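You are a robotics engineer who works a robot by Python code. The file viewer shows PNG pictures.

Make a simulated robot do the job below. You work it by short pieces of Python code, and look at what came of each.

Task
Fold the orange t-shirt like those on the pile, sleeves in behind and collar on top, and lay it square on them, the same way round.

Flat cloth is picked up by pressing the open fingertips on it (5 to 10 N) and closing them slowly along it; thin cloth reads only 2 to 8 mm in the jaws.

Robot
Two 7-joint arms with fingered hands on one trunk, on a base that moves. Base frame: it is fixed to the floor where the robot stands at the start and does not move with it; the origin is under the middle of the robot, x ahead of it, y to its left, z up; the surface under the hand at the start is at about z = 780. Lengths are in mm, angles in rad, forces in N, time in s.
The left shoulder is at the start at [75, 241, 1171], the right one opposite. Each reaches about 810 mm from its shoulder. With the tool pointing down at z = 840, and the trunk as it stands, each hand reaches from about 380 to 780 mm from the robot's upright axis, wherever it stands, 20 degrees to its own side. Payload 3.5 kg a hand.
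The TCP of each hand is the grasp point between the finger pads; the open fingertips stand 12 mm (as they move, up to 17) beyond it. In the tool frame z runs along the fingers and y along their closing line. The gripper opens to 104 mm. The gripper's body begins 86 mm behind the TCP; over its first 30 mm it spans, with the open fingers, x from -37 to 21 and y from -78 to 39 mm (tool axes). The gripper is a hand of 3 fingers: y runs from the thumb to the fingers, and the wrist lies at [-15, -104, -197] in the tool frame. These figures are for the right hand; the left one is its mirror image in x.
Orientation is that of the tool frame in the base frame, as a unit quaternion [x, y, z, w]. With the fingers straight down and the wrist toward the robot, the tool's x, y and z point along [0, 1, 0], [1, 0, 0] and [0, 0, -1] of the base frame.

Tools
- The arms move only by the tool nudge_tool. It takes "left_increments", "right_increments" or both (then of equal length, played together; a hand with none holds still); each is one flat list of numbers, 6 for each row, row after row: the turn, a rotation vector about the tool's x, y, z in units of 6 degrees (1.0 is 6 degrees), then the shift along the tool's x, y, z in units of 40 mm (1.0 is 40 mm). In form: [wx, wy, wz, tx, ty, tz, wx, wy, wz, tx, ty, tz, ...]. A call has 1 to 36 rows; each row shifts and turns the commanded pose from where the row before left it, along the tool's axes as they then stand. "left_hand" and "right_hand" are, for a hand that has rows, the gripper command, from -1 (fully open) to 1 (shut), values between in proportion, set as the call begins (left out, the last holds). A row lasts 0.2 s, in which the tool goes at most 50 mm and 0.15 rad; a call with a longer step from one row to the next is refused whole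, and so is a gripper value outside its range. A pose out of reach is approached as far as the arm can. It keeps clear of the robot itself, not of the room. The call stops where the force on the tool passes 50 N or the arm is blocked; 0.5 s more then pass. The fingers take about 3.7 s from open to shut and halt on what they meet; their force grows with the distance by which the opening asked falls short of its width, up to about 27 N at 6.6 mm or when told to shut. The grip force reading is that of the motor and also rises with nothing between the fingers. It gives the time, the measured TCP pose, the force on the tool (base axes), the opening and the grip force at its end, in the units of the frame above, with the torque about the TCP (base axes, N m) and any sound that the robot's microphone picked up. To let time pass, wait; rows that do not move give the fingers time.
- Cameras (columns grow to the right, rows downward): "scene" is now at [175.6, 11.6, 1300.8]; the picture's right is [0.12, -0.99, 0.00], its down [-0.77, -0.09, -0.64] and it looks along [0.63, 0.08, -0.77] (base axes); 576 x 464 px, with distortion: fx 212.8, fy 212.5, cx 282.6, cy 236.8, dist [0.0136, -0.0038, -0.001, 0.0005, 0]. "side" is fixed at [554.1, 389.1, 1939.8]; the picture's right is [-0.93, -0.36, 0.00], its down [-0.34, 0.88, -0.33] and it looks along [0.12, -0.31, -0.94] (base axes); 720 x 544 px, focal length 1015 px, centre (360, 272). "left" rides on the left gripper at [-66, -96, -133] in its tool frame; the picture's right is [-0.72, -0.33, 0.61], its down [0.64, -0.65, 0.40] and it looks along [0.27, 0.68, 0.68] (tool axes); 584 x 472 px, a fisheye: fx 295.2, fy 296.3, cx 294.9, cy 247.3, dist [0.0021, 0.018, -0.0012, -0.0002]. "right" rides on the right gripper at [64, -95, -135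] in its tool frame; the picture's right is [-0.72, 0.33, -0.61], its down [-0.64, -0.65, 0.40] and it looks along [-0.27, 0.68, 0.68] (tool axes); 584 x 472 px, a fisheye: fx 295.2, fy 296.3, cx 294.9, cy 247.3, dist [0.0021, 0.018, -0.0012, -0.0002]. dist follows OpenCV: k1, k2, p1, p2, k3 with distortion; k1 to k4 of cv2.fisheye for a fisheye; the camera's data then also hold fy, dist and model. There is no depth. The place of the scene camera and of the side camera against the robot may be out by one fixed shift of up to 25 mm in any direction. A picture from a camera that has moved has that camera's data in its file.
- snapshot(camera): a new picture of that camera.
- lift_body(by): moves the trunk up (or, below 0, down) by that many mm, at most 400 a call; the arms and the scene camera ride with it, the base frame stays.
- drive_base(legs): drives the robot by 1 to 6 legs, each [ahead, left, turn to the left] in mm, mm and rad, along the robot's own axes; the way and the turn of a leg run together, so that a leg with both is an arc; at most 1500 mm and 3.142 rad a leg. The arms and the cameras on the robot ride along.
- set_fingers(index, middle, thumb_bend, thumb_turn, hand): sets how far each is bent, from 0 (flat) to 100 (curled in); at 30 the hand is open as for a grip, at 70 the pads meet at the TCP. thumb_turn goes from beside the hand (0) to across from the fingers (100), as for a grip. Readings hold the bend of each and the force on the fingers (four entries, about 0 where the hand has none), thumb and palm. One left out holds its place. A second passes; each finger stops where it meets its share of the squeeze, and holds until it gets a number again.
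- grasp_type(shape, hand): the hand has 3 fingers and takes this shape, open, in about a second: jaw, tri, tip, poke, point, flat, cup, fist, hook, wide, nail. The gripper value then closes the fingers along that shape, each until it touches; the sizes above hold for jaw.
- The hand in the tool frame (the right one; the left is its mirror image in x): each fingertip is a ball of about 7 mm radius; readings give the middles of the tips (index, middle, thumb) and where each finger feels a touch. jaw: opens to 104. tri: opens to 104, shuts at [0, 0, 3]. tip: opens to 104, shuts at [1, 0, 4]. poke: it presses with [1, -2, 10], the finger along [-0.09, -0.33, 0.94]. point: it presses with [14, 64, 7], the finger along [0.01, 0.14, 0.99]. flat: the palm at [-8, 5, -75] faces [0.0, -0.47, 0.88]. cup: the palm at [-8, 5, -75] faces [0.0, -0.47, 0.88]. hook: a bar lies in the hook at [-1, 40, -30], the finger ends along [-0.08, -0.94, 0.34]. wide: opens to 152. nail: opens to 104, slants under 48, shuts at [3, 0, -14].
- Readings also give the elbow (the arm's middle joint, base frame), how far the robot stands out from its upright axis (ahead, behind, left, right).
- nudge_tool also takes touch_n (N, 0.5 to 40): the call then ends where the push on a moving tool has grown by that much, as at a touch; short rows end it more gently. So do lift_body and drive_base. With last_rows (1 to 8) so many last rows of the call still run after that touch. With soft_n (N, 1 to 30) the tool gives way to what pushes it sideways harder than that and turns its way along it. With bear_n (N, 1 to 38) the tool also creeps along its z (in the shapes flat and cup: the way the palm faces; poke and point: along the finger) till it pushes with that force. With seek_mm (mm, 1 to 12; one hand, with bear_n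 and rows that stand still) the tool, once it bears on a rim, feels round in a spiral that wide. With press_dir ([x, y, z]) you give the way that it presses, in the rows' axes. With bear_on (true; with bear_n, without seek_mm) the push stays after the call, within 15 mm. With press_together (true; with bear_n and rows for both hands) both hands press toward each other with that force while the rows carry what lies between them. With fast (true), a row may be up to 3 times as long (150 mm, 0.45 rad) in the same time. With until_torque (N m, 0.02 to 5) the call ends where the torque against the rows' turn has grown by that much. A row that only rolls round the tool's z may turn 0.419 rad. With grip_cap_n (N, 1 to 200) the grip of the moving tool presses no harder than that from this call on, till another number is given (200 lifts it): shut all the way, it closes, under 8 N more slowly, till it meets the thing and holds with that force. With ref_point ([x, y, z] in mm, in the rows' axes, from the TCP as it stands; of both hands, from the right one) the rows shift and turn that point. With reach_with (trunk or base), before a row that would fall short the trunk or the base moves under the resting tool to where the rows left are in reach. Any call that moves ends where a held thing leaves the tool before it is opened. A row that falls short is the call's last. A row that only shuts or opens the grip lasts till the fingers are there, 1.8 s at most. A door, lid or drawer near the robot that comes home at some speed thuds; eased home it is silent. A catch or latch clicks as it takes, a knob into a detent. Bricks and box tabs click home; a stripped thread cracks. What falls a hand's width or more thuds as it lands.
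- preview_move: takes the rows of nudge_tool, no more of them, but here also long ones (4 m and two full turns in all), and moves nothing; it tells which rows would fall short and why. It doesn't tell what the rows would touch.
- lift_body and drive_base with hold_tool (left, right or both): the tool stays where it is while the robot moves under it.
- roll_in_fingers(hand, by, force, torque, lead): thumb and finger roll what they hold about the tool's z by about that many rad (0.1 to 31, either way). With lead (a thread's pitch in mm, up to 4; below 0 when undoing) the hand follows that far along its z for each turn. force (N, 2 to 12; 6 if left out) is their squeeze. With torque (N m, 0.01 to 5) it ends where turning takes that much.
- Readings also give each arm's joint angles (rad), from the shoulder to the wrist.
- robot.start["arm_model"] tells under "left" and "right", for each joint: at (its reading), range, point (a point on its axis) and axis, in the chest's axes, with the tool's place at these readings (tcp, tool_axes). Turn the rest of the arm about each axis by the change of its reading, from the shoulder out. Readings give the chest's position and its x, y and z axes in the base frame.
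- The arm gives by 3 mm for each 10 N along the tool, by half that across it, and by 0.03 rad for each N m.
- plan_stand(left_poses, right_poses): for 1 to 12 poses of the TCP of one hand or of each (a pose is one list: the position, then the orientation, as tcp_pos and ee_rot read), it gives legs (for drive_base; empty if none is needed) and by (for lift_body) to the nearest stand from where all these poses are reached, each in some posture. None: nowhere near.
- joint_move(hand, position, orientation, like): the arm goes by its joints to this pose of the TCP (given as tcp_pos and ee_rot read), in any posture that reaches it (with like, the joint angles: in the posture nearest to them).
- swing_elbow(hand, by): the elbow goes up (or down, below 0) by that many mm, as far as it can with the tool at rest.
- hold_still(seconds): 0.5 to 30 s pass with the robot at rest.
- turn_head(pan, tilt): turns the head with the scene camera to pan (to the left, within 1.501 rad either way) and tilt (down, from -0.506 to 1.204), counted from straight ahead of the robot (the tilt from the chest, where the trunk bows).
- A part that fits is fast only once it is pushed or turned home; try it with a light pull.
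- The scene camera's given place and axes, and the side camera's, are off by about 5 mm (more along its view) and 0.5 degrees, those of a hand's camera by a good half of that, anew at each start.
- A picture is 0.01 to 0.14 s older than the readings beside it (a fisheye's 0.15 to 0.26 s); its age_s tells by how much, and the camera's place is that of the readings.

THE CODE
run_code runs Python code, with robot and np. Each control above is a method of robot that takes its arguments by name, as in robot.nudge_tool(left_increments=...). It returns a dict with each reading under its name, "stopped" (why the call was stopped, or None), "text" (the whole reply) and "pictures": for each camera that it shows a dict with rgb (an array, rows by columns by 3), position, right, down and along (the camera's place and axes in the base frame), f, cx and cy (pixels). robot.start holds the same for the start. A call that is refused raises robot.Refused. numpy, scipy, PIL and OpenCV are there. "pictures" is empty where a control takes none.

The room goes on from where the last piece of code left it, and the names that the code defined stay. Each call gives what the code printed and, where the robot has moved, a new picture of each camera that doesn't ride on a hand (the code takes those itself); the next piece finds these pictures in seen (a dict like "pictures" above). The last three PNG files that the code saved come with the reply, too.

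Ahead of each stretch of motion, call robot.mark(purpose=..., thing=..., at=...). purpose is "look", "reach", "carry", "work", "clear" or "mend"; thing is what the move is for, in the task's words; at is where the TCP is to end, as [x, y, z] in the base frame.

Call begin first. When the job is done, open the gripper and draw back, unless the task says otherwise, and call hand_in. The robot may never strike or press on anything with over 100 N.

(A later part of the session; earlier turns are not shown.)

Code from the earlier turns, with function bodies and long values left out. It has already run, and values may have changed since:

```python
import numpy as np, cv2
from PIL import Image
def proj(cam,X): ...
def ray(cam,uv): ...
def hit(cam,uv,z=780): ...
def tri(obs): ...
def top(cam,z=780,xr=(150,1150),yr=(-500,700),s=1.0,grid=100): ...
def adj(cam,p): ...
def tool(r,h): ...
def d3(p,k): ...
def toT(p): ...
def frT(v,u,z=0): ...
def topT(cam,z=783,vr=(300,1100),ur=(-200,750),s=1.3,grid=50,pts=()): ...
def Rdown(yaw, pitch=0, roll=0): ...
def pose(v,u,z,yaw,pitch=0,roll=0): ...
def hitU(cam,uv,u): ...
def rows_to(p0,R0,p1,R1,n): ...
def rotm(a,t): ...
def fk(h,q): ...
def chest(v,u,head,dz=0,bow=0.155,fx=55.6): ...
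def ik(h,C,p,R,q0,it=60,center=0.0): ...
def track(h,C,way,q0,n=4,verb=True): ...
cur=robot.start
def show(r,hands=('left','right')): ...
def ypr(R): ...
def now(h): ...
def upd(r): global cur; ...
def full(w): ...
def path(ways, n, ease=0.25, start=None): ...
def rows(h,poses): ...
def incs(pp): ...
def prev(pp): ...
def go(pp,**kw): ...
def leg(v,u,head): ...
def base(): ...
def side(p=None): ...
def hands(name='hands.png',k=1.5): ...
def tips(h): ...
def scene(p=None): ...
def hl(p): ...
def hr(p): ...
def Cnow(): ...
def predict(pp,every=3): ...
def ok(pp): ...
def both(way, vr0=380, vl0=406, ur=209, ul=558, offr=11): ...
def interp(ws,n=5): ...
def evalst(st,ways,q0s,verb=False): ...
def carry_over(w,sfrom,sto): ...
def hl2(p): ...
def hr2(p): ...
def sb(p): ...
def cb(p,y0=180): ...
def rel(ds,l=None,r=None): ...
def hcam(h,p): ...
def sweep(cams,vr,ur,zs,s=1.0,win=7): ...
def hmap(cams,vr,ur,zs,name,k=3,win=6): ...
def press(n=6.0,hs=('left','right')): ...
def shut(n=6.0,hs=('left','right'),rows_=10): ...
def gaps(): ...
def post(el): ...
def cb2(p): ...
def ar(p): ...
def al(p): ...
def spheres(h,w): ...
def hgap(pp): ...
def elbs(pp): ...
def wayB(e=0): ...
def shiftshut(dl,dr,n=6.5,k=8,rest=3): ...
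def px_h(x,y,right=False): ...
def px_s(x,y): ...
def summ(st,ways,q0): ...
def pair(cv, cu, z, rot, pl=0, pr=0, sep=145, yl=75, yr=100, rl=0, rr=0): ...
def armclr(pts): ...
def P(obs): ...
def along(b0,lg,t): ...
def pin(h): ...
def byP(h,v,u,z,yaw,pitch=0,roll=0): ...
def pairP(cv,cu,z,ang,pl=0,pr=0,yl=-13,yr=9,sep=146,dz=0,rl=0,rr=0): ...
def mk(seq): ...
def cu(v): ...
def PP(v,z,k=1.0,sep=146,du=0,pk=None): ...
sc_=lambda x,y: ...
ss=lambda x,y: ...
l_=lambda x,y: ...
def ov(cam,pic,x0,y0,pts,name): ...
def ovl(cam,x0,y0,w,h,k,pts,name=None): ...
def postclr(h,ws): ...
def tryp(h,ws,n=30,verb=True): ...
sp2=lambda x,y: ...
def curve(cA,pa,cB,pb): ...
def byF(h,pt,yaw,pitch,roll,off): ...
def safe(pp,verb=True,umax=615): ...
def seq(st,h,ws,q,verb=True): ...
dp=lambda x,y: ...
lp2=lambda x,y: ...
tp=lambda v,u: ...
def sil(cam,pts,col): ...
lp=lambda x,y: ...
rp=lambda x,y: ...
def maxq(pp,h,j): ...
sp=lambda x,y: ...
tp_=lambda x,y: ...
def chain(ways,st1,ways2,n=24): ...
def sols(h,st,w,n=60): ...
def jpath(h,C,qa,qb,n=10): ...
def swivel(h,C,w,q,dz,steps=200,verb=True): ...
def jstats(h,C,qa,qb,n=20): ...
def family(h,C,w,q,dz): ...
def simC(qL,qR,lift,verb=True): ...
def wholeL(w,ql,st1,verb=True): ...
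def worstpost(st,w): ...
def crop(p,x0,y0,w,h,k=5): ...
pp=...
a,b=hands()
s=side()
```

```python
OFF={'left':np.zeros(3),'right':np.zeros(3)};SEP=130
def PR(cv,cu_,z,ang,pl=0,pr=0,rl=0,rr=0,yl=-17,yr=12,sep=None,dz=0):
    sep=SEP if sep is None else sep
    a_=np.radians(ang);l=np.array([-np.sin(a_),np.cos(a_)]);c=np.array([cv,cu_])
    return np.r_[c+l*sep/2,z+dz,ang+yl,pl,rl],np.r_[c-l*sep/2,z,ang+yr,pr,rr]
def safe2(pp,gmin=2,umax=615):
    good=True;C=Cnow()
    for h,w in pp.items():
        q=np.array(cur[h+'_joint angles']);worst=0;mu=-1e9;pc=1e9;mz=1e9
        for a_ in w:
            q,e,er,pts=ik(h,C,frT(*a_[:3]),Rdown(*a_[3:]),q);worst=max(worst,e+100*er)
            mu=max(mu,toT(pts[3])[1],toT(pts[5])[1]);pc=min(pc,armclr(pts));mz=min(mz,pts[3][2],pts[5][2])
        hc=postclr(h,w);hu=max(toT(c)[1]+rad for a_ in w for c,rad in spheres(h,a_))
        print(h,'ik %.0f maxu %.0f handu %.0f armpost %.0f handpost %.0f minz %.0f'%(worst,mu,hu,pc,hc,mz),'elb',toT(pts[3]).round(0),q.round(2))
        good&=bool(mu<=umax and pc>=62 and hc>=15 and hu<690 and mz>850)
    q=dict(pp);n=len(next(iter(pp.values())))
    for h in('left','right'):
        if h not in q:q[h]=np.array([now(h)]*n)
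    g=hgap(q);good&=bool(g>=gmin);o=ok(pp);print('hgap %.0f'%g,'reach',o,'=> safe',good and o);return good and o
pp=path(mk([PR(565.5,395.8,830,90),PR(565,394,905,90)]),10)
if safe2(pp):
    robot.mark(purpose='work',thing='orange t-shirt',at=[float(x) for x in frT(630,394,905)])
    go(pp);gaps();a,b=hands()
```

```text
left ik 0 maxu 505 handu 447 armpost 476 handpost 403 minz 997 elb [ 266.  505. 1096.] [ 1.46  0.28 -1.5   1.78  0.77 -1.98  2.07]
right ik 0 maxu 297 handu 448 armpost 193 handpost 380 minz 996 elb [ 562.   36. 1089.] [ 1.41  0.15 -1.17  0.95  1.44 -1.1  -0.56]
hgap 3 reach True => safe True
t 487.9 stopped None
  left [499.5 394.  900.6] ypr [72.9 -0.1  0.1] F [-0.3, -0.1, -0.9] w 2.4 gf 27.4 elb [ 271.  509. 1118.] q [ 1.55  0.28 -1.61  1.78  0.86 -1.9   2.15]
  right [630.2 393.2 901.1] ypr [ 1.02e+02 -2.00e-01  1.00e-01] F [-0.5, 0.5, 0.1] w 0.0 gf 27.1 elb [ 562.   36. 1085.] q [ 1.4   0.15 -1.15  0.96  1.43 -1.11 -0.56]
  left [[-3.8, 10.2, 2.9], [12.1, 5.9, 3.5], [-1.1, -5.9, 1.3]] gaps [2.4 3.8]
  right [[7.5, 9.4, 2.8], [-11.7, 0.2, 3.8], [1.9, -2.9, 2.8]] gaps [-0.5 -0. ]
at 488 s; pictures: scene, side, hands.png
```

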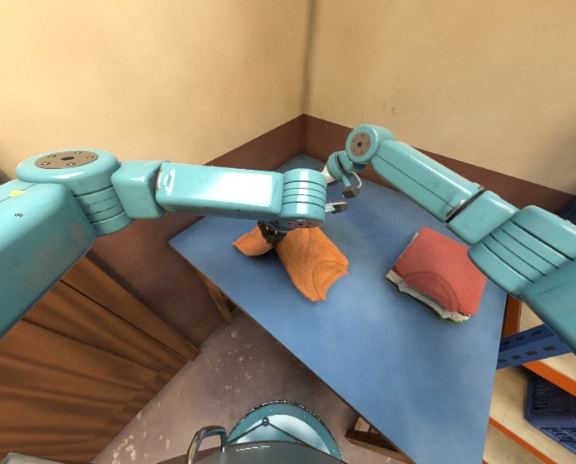

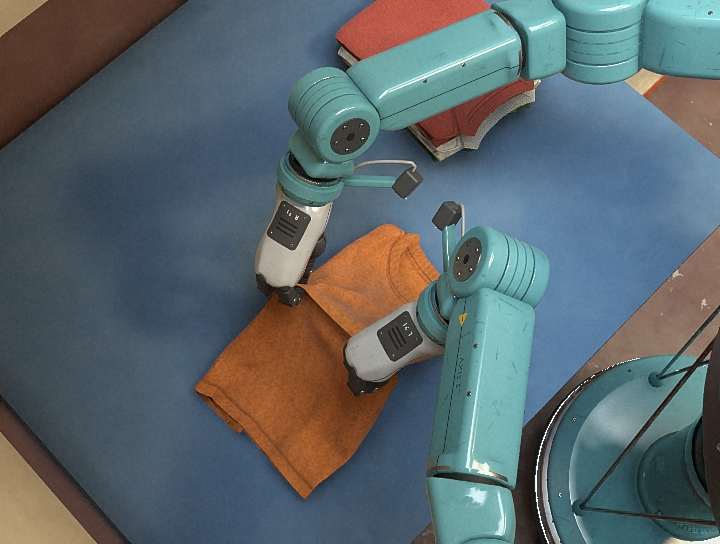

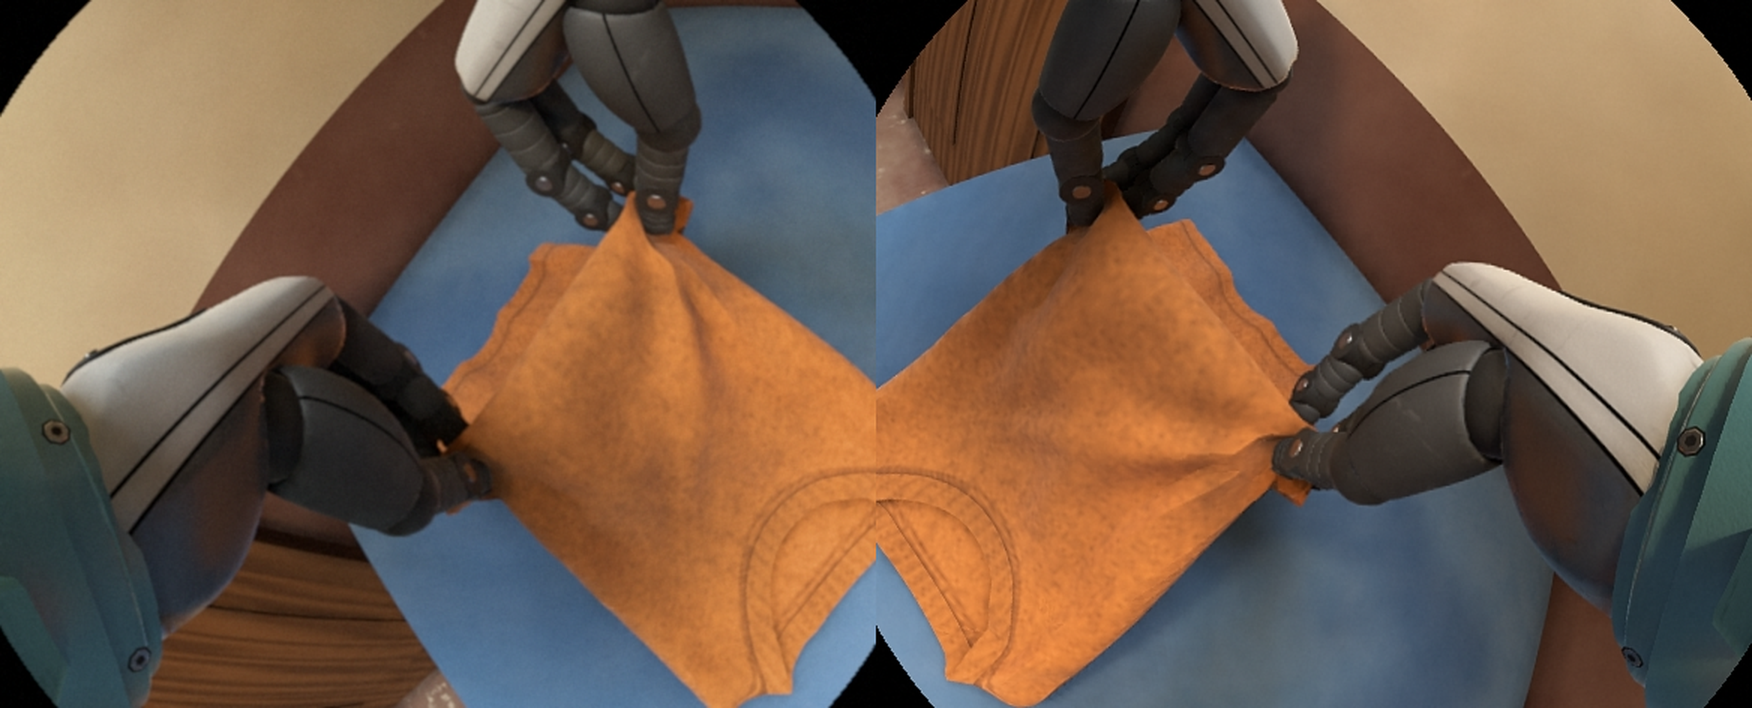

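```python
W=[PR(564,393,960,90),PR(561,390,1015,88),PR(553,358,1060,76),PR(535,290,1074,56)]
pp=path(mk(W),28)
good=safe2(pp);prev(pp)
b1=tuple(base());st2=(180,235,-12);lg=leg(*st2);print(lg)
print([carry_over(w,b1,st2).round(0) for w in W[-1]])
# elbows while riding
for h,i in (('left',0),('right',1)):
    q=np.array(cur[h+'_joint angles']);C=Cnow()
    for a_ in pp[h]: q,e,er,pts=ik(h,C,frT(*a_[:3]),Rdown(*a_[3:]),q)
    o=[]
    for t in np.linspace(0.01,1,8):
        st=along(b1,lg,t);cp,cR=chest(*st);P_=fk(h,q)[2]@cR.T+cp;o.append((toT(P_[3]).round(0).tolist(),round(armclr(P_))))
    print(h,o)
```

```text
left ik 0 maxu 519 handu 445 armpost 475 handpost 378 minz 1101 elb [ 260.  517. 1233.] [ 1.92  0.32 -1.41  2.03  1.2  -1.84  1.74]
right ik 0 maxu 295 handu 445 armpost 55 handpost 250 minz 1086 elb [ 609. -100. 1156.] [ 1.62  0.63 -1.09  1.94  1.25 -1.47  0.61]
hgap 4 reach True => safe False
left_increments max step 12.5 mm 2.7 deg
right_increments max step 13.4 mm 2.7 deg
every row is in reach
[93.40524659080683, 163.9742720398829, -0.7666158266166702]
[array([ 625.,  174., 1074.,   -5.,    0.,    0.]), array([ 652.,   47., 1074.,   24.,    0.,    0.])]
left [([267.0, 518.0, 1233.0], 481), ([315.0, 525.0, 1233.0], 466), ([365.0, 528.0, 1233.0], 450), ([414.0, 525.0, 1233.0], 432), ([463.0, 517.0, 1233.0], 414), ([511.0, 504.0, 1233.0], 395), ([557.0, 485.0, 1233.0], 375), ([600.0, 462.0, 1233.0], 354)]
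right [([610.0, -102.0, 1156.0], 52), ([590.0, -128.0, 1156.0], 61), ([567.0, -151.0, 1156.0], 83), ([542.0, -172.0, 1156.0], 102), ([515.0, -190.0, 1156.0], 117), ([485.0, -204.0, 1156.0], 129), ([455.0, -216.0, 1156.0], 136), ([423.0, -224.0, 1156.0], 140)]
at 488 s; pictures: scene, side
```

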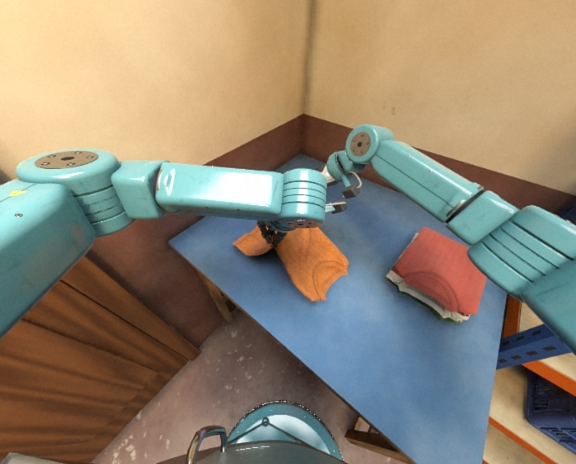

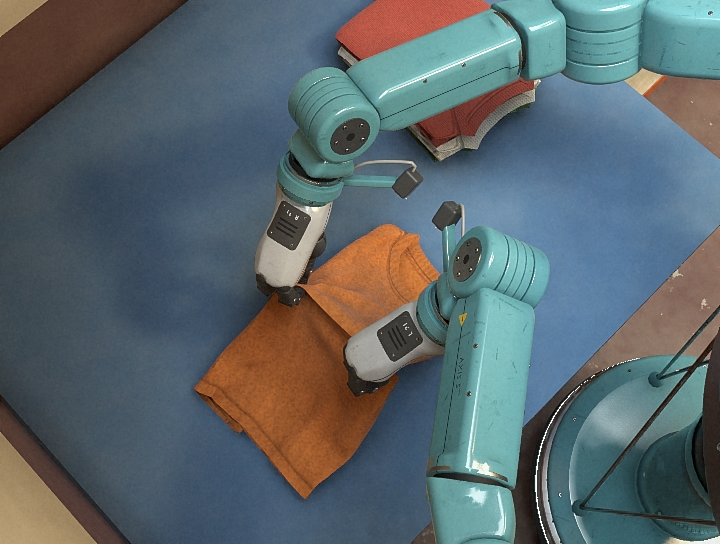

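```python
def ride(pp,st2):
    b1=tuple(base());lg=leg(*st2);mn=1e9;mu=0
    for h in('left','right'):
        q=np.array(cur[h+'_joint angles']);C=Cnow()
        if pp is not None:
            for a_ in pp[h]: q,e,er,pts=ik(h,C,frT(*a_[:3]),Rdown(*a_[3:]),q)
        for t in np.linspace(0.01,1,15):
            st=along(b1,lg,t);cp,cR=chest(*st);P_=fk(h,q)[2]@cR.T+cp;mn=min(mn,armclr(P_));mu=max(mu,toT(P_[3])[1])
    return round(mn),round(mu)
for e_ in [(520,340,1074,62),(510,320,1074,60),(505,330,1074,64),(520,350,1074,68)]:
    W=[PR(564,393,960,90),PR(561,391,1015,88),PR((561+e_[0])/2+5,(391+e_[1])/2+8,1060,(88+e_[3])/2+3),PR(*e_)]
    pp=path(mk(W),26);print(e_);safe2(pp);print('  ride',ride(pp,st2),carry_over(list(e_),b1,st2).round(0))
```

```text
(520, 340, 1074, 62)
left ik 0 maxu 543 handu 445 armpost 475 handpost 403 minz 1101 elb [ 232.  543. 1230.] [ 1.92  0.45 -1.41  2.09  1.21 -1.86  1.76]
right ik 0 maxu 295 handu 445 armpost 99 handpost 302 minz 1086 elb [ 604.  -48. 1159.] [ 1.64  0.46 -1.13  1.77  1.25 -1.42  0.51]
hgap 4 reach True => safe True
  ride (83, 559) [ 663.  157. 1074.   18.    0.    0.]
(510, 320, 1074, 60)
left ik 0 maxu 537 handu 445 armpost 475 handpost 401 minz 1101 elb [ 238.  537. 1232.] [ 1.93  0.42 -1.4   2.13  1.23 -1.88  1.8 ]
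right ik 0 maxu 295 handu 445 armpost 82 handpost 285 minz 1086 elb [ 607.  -66. 1158.] [ 1.63  0.52 -1.11  1.88  1.24 -1.46  0.6 ]
hgap 4 reach True => safe True
  ride (72, 553) [ 642.  149. 1074.   16.    0.    0.]
(505, 330, 1074, 64)
left ik 0 maxu 538 handu 445 armpost 475 handpost 403 minz 1101 elb [ 236.  538. 1235.] [ 1.94  0.43 -1.41  2.14  1.25 -1.91  1.87]
right ik 0 maxu 295 handu 445 armpost 93 handpost 296 minz 1086 elb [ 605.  -54. 1157.] [ 1.63  0.48 -1.12  1.83  1.26 -1.43  0.51]
hgap 4 reach True => safe True
  ride (80, 554) [ 645.  160. 1074.   20.    0.    0.]
(520, 350, 1074, 68)
left ik 0 maxu 538 handu 445 armpost 475 handpost 403 minz 1100 elb [ 236.  538. 1234.] [ 1.94  0.43 -1.43  2.07  1.23 -1.91  1.86]
right ik 0 maxu 295 handu 445 armpost 112 handpost 313 minz 1086 elb [ 601.  -35. 1159.] [ 1.64  0.42 -1.12  1.67  1.3  -1.39  0.35]
hgap 4 reach True => safe True
  ride (91, 554) [ 670.  164. 1074.   24.    0.    0.]
at 488 s; pictures: scene, side
```

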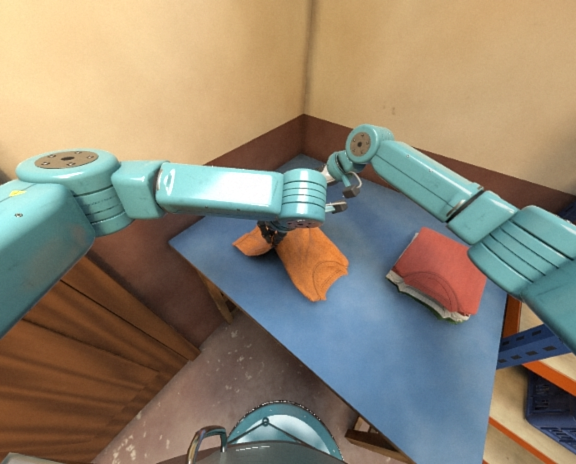

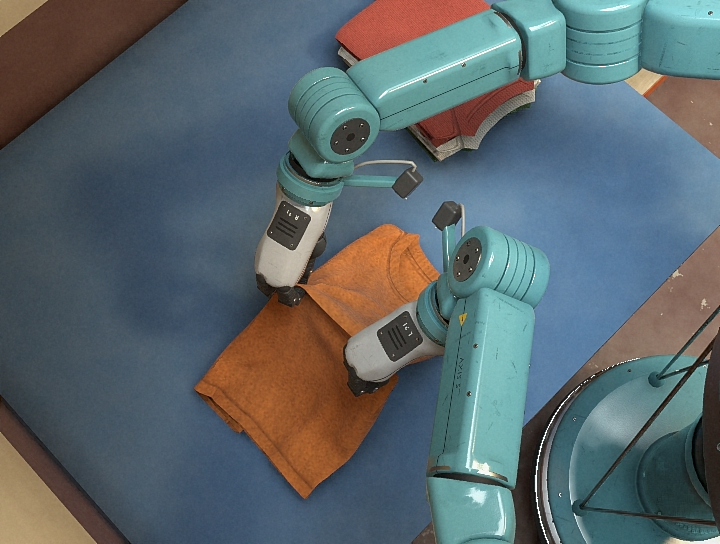

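```python
e_=(512,340,1074,64)
W=[PR(564,393,960,90),PR(561,391,1015,88),PR((561+e_[0])/2+5,(391+e_[1])/2+8,1060,(88+e_[3])/2+3),PR(*e_)]
pp=path(mk(W),24)
if safe2(pp) and ride(pp,st2)[0]>78:
    robot.mark(purpose='work',thing='orange t-shirt',at=[float(x) for x in frT(*W[-1][1][:3])])
    go(pp);gaps();a,b=hands();print(ride(None,st2))
```

```text
left ik 0 maxu 542 handu 445 armpost 475 handpost 403 minz 1101 elb [ 232.  542. 1232.] [ 1.93  0.45 -1.41  2.12  1.23 -1.89  1.82]
right ik 0 maxu 295 handu 445 armpost 101 handpost 304 minz 1086 elb [ 604.  -46. 1159.] [ 1.64  0.46 -1.12  1.77  1.26 -1.42  0.49]
hgap 4 reach True => safe True
t 493.3 stopped None
  left [ 454.4  368.5 1073.7] ypr [47.1 -0.1  0.1] F [0.3, -0.1, -0.3] w 2.4 gf 26.9 elb [ 212.  529. 1298.] q [ 2.2   0.45 -1.7   2.12  1.37 -1.64  1.9 ]
  right [ 571.7  311.9 1073.5] ypr [76.3 -0.1  0.1] F [-0.4, 0.1, 0.6] w 0.0 gf 27.0 elb [ 604.  -47. 1162.] q [ 1.65  0.46 -1.14  1.76  1.28 -1.4   0.48]
  left [[-3.3, 11.5, 3.2], [11.9, 2.8, 3.1], [-2.4, -5.8, 2.0]] gaps [3.4 2.7]
  right [[9.0, 9.0, 3.3], [-11.7, 0.2, 3.8], [1.9, -2.9, 2.8]] gaps [-0.1 -0. ]
(83, 553)
at 494 s; pictures: scene, side, hands.png
```

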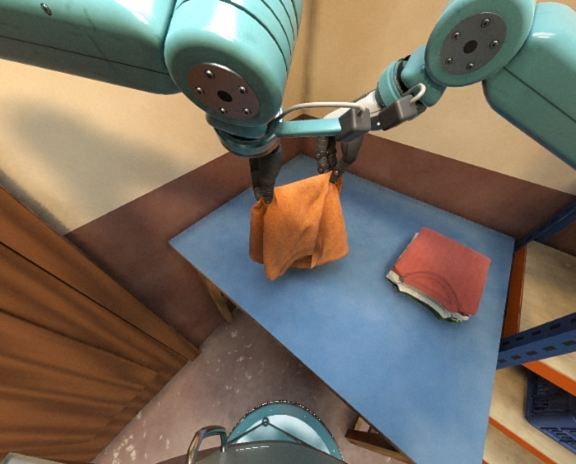

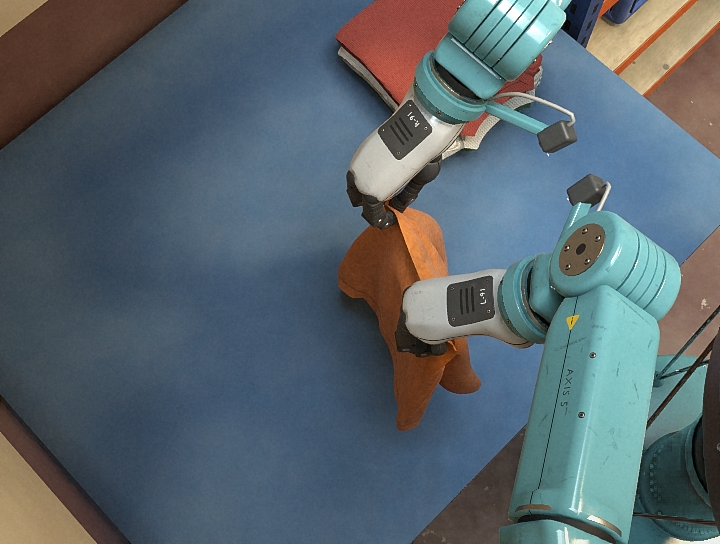

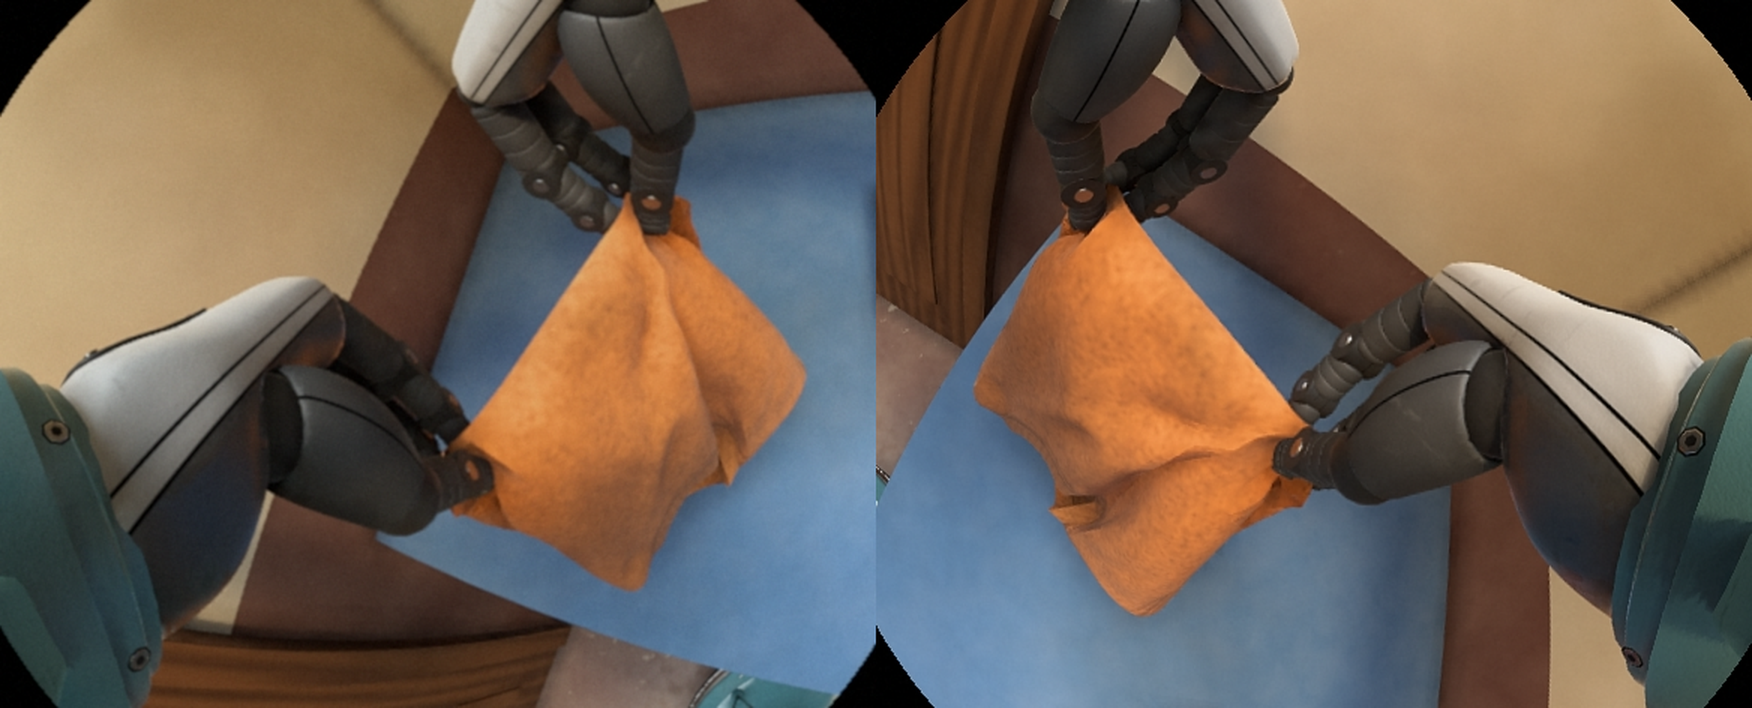

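```python
sc=robot.snapshot(camera='scene')['pictures']['scene'];sd=robot.snapshot(camera='side')['pictures']['side']
A_=crop(sc,225,150,140,140,6);B_=crop(sd,280,170,280,280,3)
Image.fromarray(np.hstack([A_,B_])).save('c.png')
Image.fromarray(np.hstack([crop(a,280,110,280,300,3),crop(b,40,110,280,300,3)])).save('m.png')
```

```text
at 494 s; pictures: c.png, m.png
```

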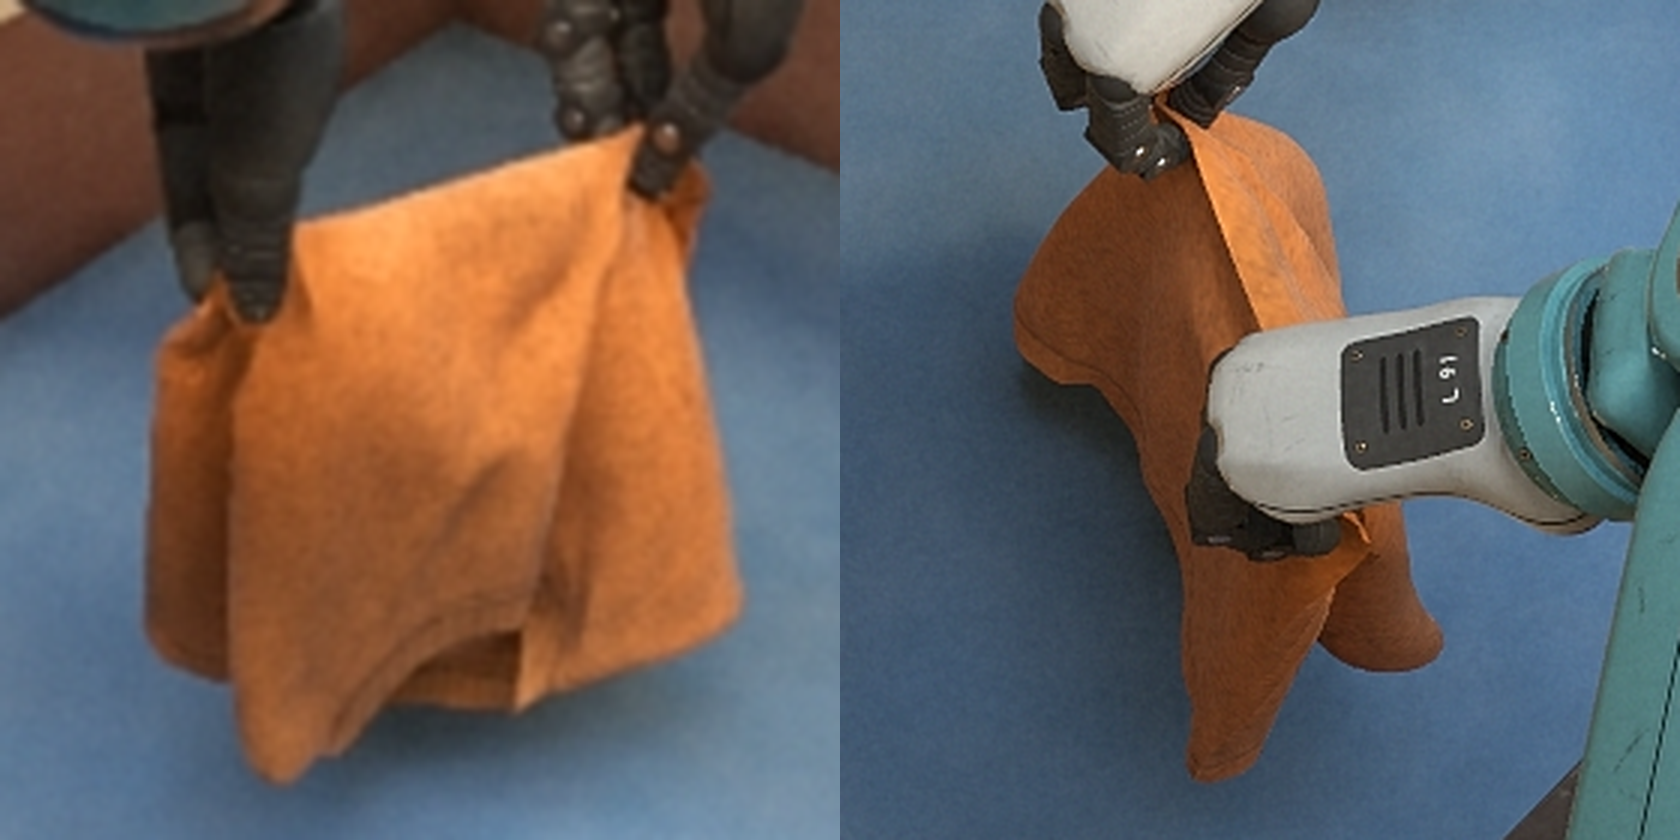

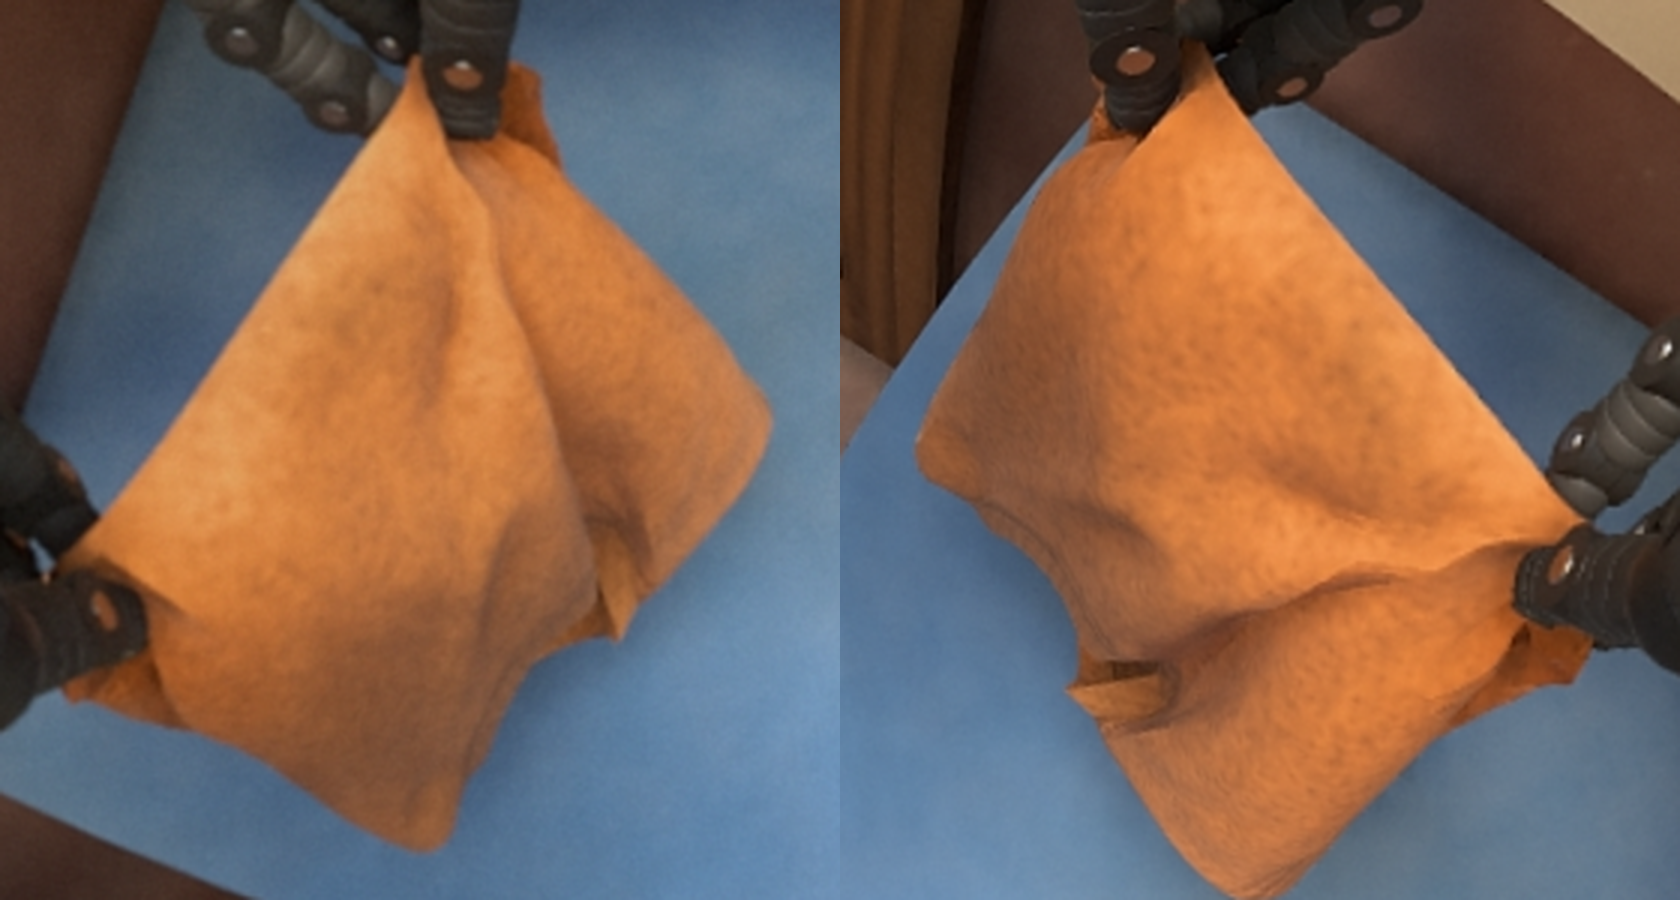

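```python
lg=leg(*st2);print(lg,ride(None,st2))
robot.mark(purpose='carry',thing='orange t-shirt',at=[float(x) for x in frT(830,-24,862)])
r=upd(robot.drive_base(legs=[lg]));show(r);print(base());gaps();a,b=hands()
```

```text
[93.40524659080683, 163.9742720398829, -0.7666158266166702] (83, 553)
t 496.4 stopped None
  left [ 634.2  221.3 1073.9] ypr [3.2 0.1 0.1] F [0.1, -0.5, -0.7] w 2.0 gf 26.9 elb [ 571.  506. 1298.] q [ 2.2   0.45 -1.7   2.12  1.37 -1.64  1.9 ]
  right [ 679.6   99.2 1073.3] ypr [32.5 -0.1  0.1] F [-0.2, 1.6, -0.2] w 0.0 gf 27.0 elb [ 454. -182. 1162.] q [ 1.65  0.46 -1.14  1.76  1.28 -1.4   0.48]
[177.1 237.3 -11.9]
  left [[-3.3, 11.5, 3.2], [12.2, 1.0, 2.4], [-3.7, -5.6, 2.4]] gaps [3.1 3.2]
  right [[9.0, 9.0, 3.3], [-12.2, -0.8, 4.5], [2.7, -2.2, 1.9]] gaps [-1.1  1.2]
at 497 s; pictures: scene, side, hands.png
```

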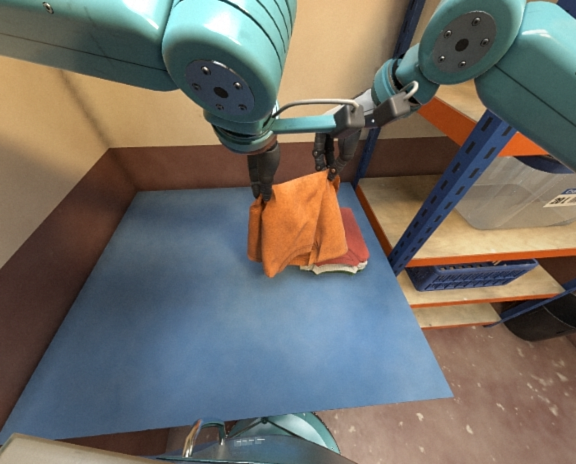

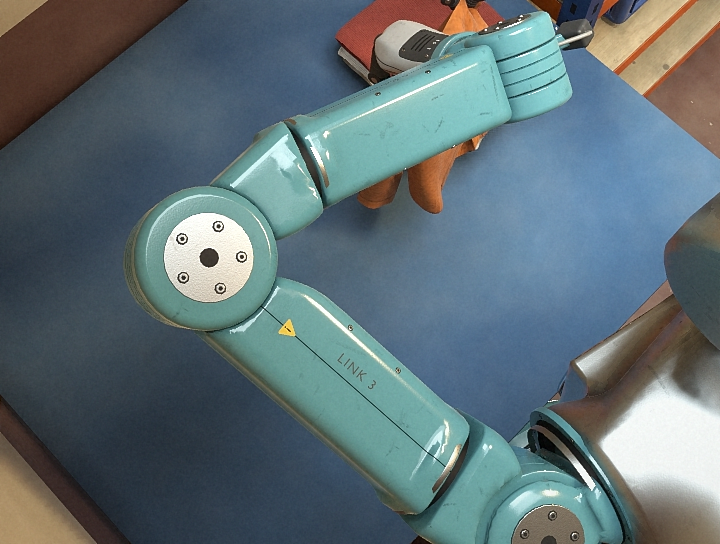

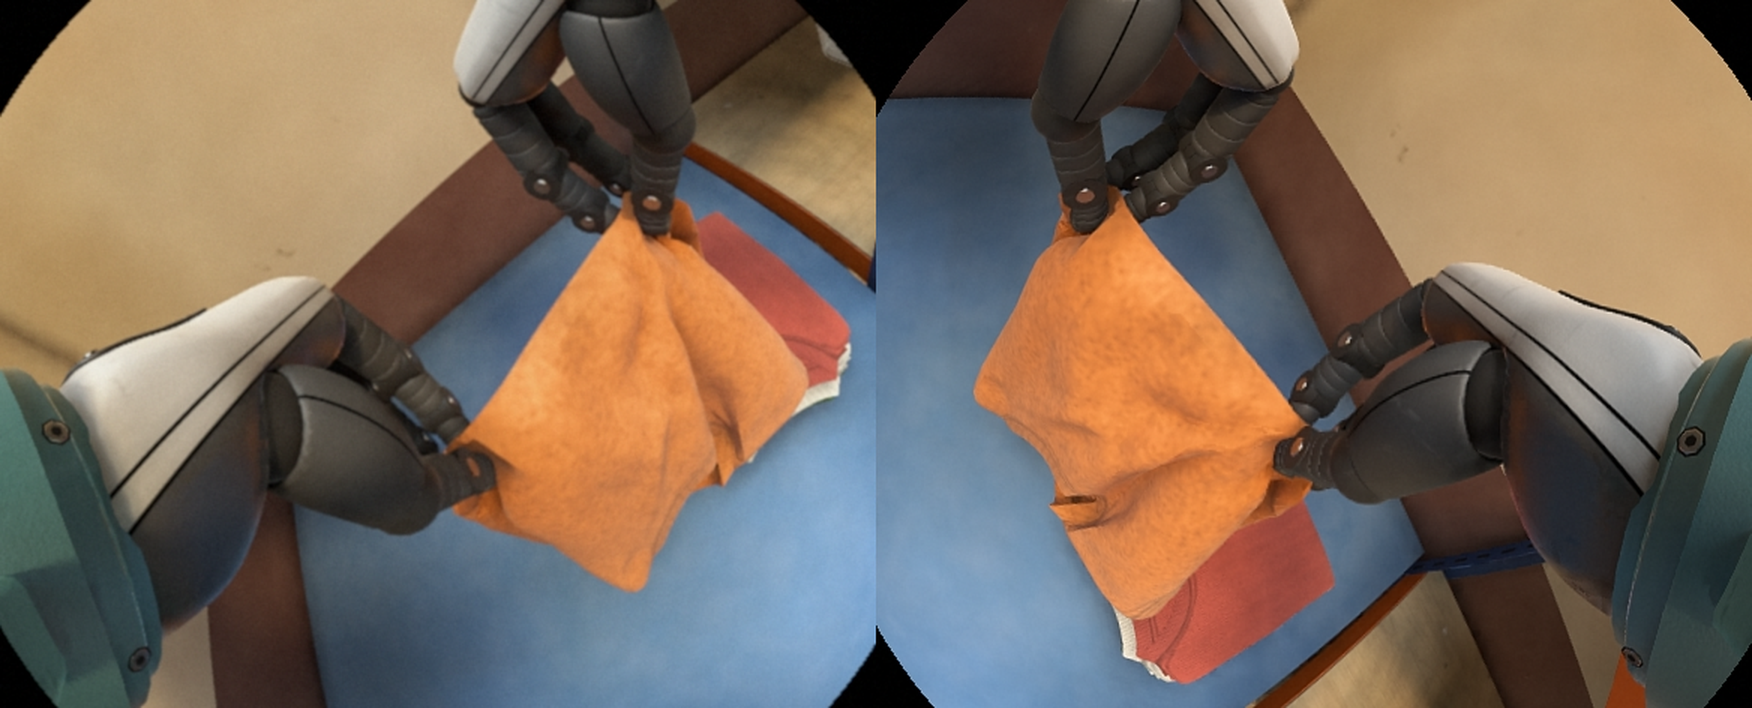

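```python
def LP(v,z,k=1.0,du=0,ang=-2.6,yl=-18,yr=10,sep=None):
    return PR(v,cu(v)+du,z,ang,-5*k,-9*k,-7*k,-6*k,yl,yr,sep)
W1=[PR(610,105,1070,8,yl=-17.5,yr=11),LP(566,1045,.3,-5),LP(560,1012,.4,-5)]
W2=[LP(640,1005,.7,-5),LP(700,968,1,-4),LP(775,902,1,-3),LP(830,862,1,-2)]
pp=path(mk(W1+W2),36);safe2(pp);predict(pp,4)
```

```text
left ik 0 maxu 504 handu 279 armpost 306 handpost 201 minz 1064 elb [ 592.  381. 1130.] [ 1.61  0.05 -1.79  0.83  1.31 -0.83  0.83]
right ik 0 maxu 29 handu 139 armpost 68 handpost 55 minz 1074 elb [ 484.  -97. 1099.] [ 1.46  0.16 -1.32  0.74  1.03 -1.06  0.23]
hgap -1 reach True => safe False
l [ 6.240e+02  2.060e+02  1.073e+03 -1.000e+00  0.000e+00  0.000e+00] e0 elb [ 573.  495. 1299.] u range 154 495 q4,6,7 [ 2.12 -1.62  1.87]
l [ 601.  170. 1070.   -9.    0.    0.] e0 elb [ 575.  469. 1299.] u range 157 470 q4,6,7 [ 2.11 -1.57  1.83]
l [ 5.730e+02  1.150e+02  1.052e+03 -2.000e+01 -1.000e+00 -2.000e+00] e0 elb [ 580.  431. 1287.] u range 163 431 q4,6,7 [ 2.06 -1.47  1.76]
l [ 575.  112. 1009.  -21.   -2.   -3.] e0 elb [ 589.  429. 1262.] u range 164 430 q4,6,7 [ 2.07 -1.4   1.81]
l [ 655.  109. 1001.  -21.   -4.   -5.] e0 elb [ 596.  449. 1241.] u range 152 451 q4,6,7 [ 1.83 -1.25  1.54]
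l [713. 107. 960. -21.  -5.  -7.] e0 elb [ 602.  447. 1208.] u range 159 451 q4,6,7 [ 1.61 -1.11  1.37]
l [766. 105. 912. -21.  -5.  -7.] e0 elb [ 603.  429. 1174.] u range 177 435 q4,6,7 [ 1.34 -0.97  1.21]
l [811. 104. 877. -21.  -5.  -7.] e0 elb [ 598.  402. 1145.] u range 207 406 q4,6,7 [ 1.03 -0.87  0.99]
l [833. 103. 862. -21.  -5.  -7.] e0 elb [ 592.  381. 1130.] u range 229 384 q4,6,7 [ 0.83 -0.83  0.83]
r [ 660.   81. 1073.   28.   -0.    0.] e0 elb [ 440. -201. 1161.] u range -213 219 q4,6,7 [ 1.88 -1.43  0.59]
r [ 619.   41. 1070.   19.   -0.    0.] e0 elb [ 407. -237. 1160.] u range -248 226 q4,6,7 [ 2.1  -1.51  0.79]
r [ 5.680e+02 -1.400e+01  1.052e+03  8.000e+00 -2.000e+00 -1.000e+00] e0 elb [ 358. -274. 1158.] u range -281 224 q4,6,7 [ 2.32 -1.6   0.97]
r [ 569.  -18. 1009.    7.   -4.   -3.] e0 elb [ 356. -274. 1140.] u range -280 227 q4,6,7 [ 2.33 -1.57  0.98]
r [ 649.  -21. 1001.    7.   -7.   -5.] e0 elb [ 400. -242. 1138.] u range -248 201 q4,6,7 [ 1.96 -1.53  0.79]
r [708. -23. 960.   7.  -9.  -6.] e0 elb [ 429. -210. 1125.] u range -215 173 q4,6,7 [ 1.66 -1.43  0.65]
r [760. -25. 912.   7.  -9.  -6.] e0 elb [ 450. -176. 1107.] u range -181 137 q4,6,7 [ 1.35 -1.28  0.52]
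r [805. -26. 877.   7.  -9.  -6.] e0 elb [ 472. -131. 1099.] u range -135 89 q4,6,7 [ 0.99 -1.14  0.35]
r [827. -26. 862.   7.  -9.  -6.] e0 elb [ 484.  -97. 1099.] u range -101 55 q4,6,7 [ 0.74 -1.06  0.23]
at 500 s; pictures: scene, side
```

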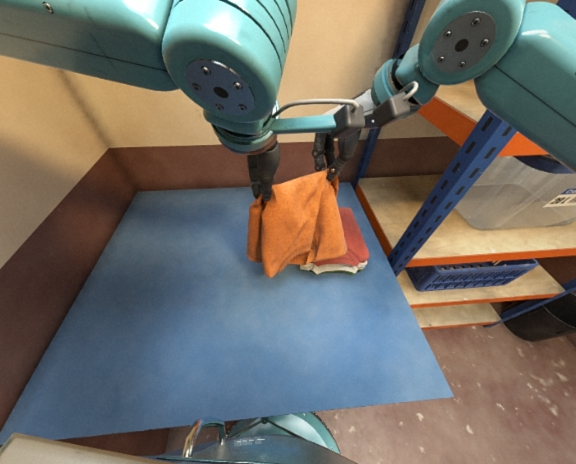

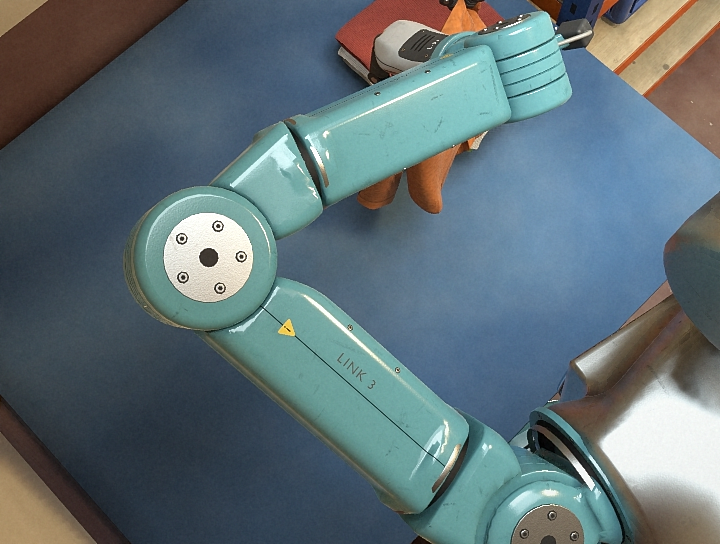

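```python
def LP(v,z,k=1.0,du=0,ang=-2.6,yl=-18.5,yr=9.5,sep=None,dz=0):
    return PR(v,cu(v)+du,z,ang,-5*k,-9*k,-1.5-8*k,-7*k,yl,yr,sep,dz)
W1=[PR(610,105,1070,8,yl=-18,yr=11,rl=-.5),LP(566,1045,.3,-5),LP(560,1012,.4,-5)]
pp=path(mk(W1),22)
if safe2(pp):
    go(pp);gaps();a,b=hands()
    sc=robot.snapshot(camera='scene')['pictures']['scene'];Image.fromarray(crop(sc,250,170,180,150,6)).save('c.png')
```

```text
left ik 0 maxu 505 handu 279 armpost 351 handpost 219 minz 1211 elb [ 589.  431. 1262.] [ 2.05  0.21 -1.7   2.12  1.19 -1.41  1.85]
right ik 0 maxu 29 handu 140 armpost 137 handpost 107 minz 1141 elb [ 351. -277. 1141.] [ 1.52  0.93 -1.16  2.38  1.13 -1.58  1.02]
hgap 5 reach True => safe True
t 508.4 stopped None
  left [ 562.9  112.3 1012.2] ypr [-21.2  -2.   -4.5] F [-0.4, -0.1, 0.0] w 1.4 gf 27.1 elb [ 590.  430. 1260.] q [ 2.04  0.21 -1.69  2.12  1.18 -1.42  1.84]
  right [ 557.   -16.9 1012.4] ypr [ 7.2 -3.6 -2.8] F [0.1, 0.8, -0.2] w 0.0 gf 27.3 elb [ 350. -277. 1141.] q [ 1.52  0.92 -1.15  2.38  1.14 -1.59  1.01]
  left [[-1.1, 11.8, 3.5], [12.1, -0.4, 2.1], [-4.3, -3.7, 2.1]] gaps [1.9 2.7]
  right [[9.5, 10.4, 3.4], [-9.8, -4.8, 2.4], [3.9, -2.3, 2.3]] gaps [-0.1 -0.1]
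at 509 s; pictures: scene, side, hands.png, c.png
```

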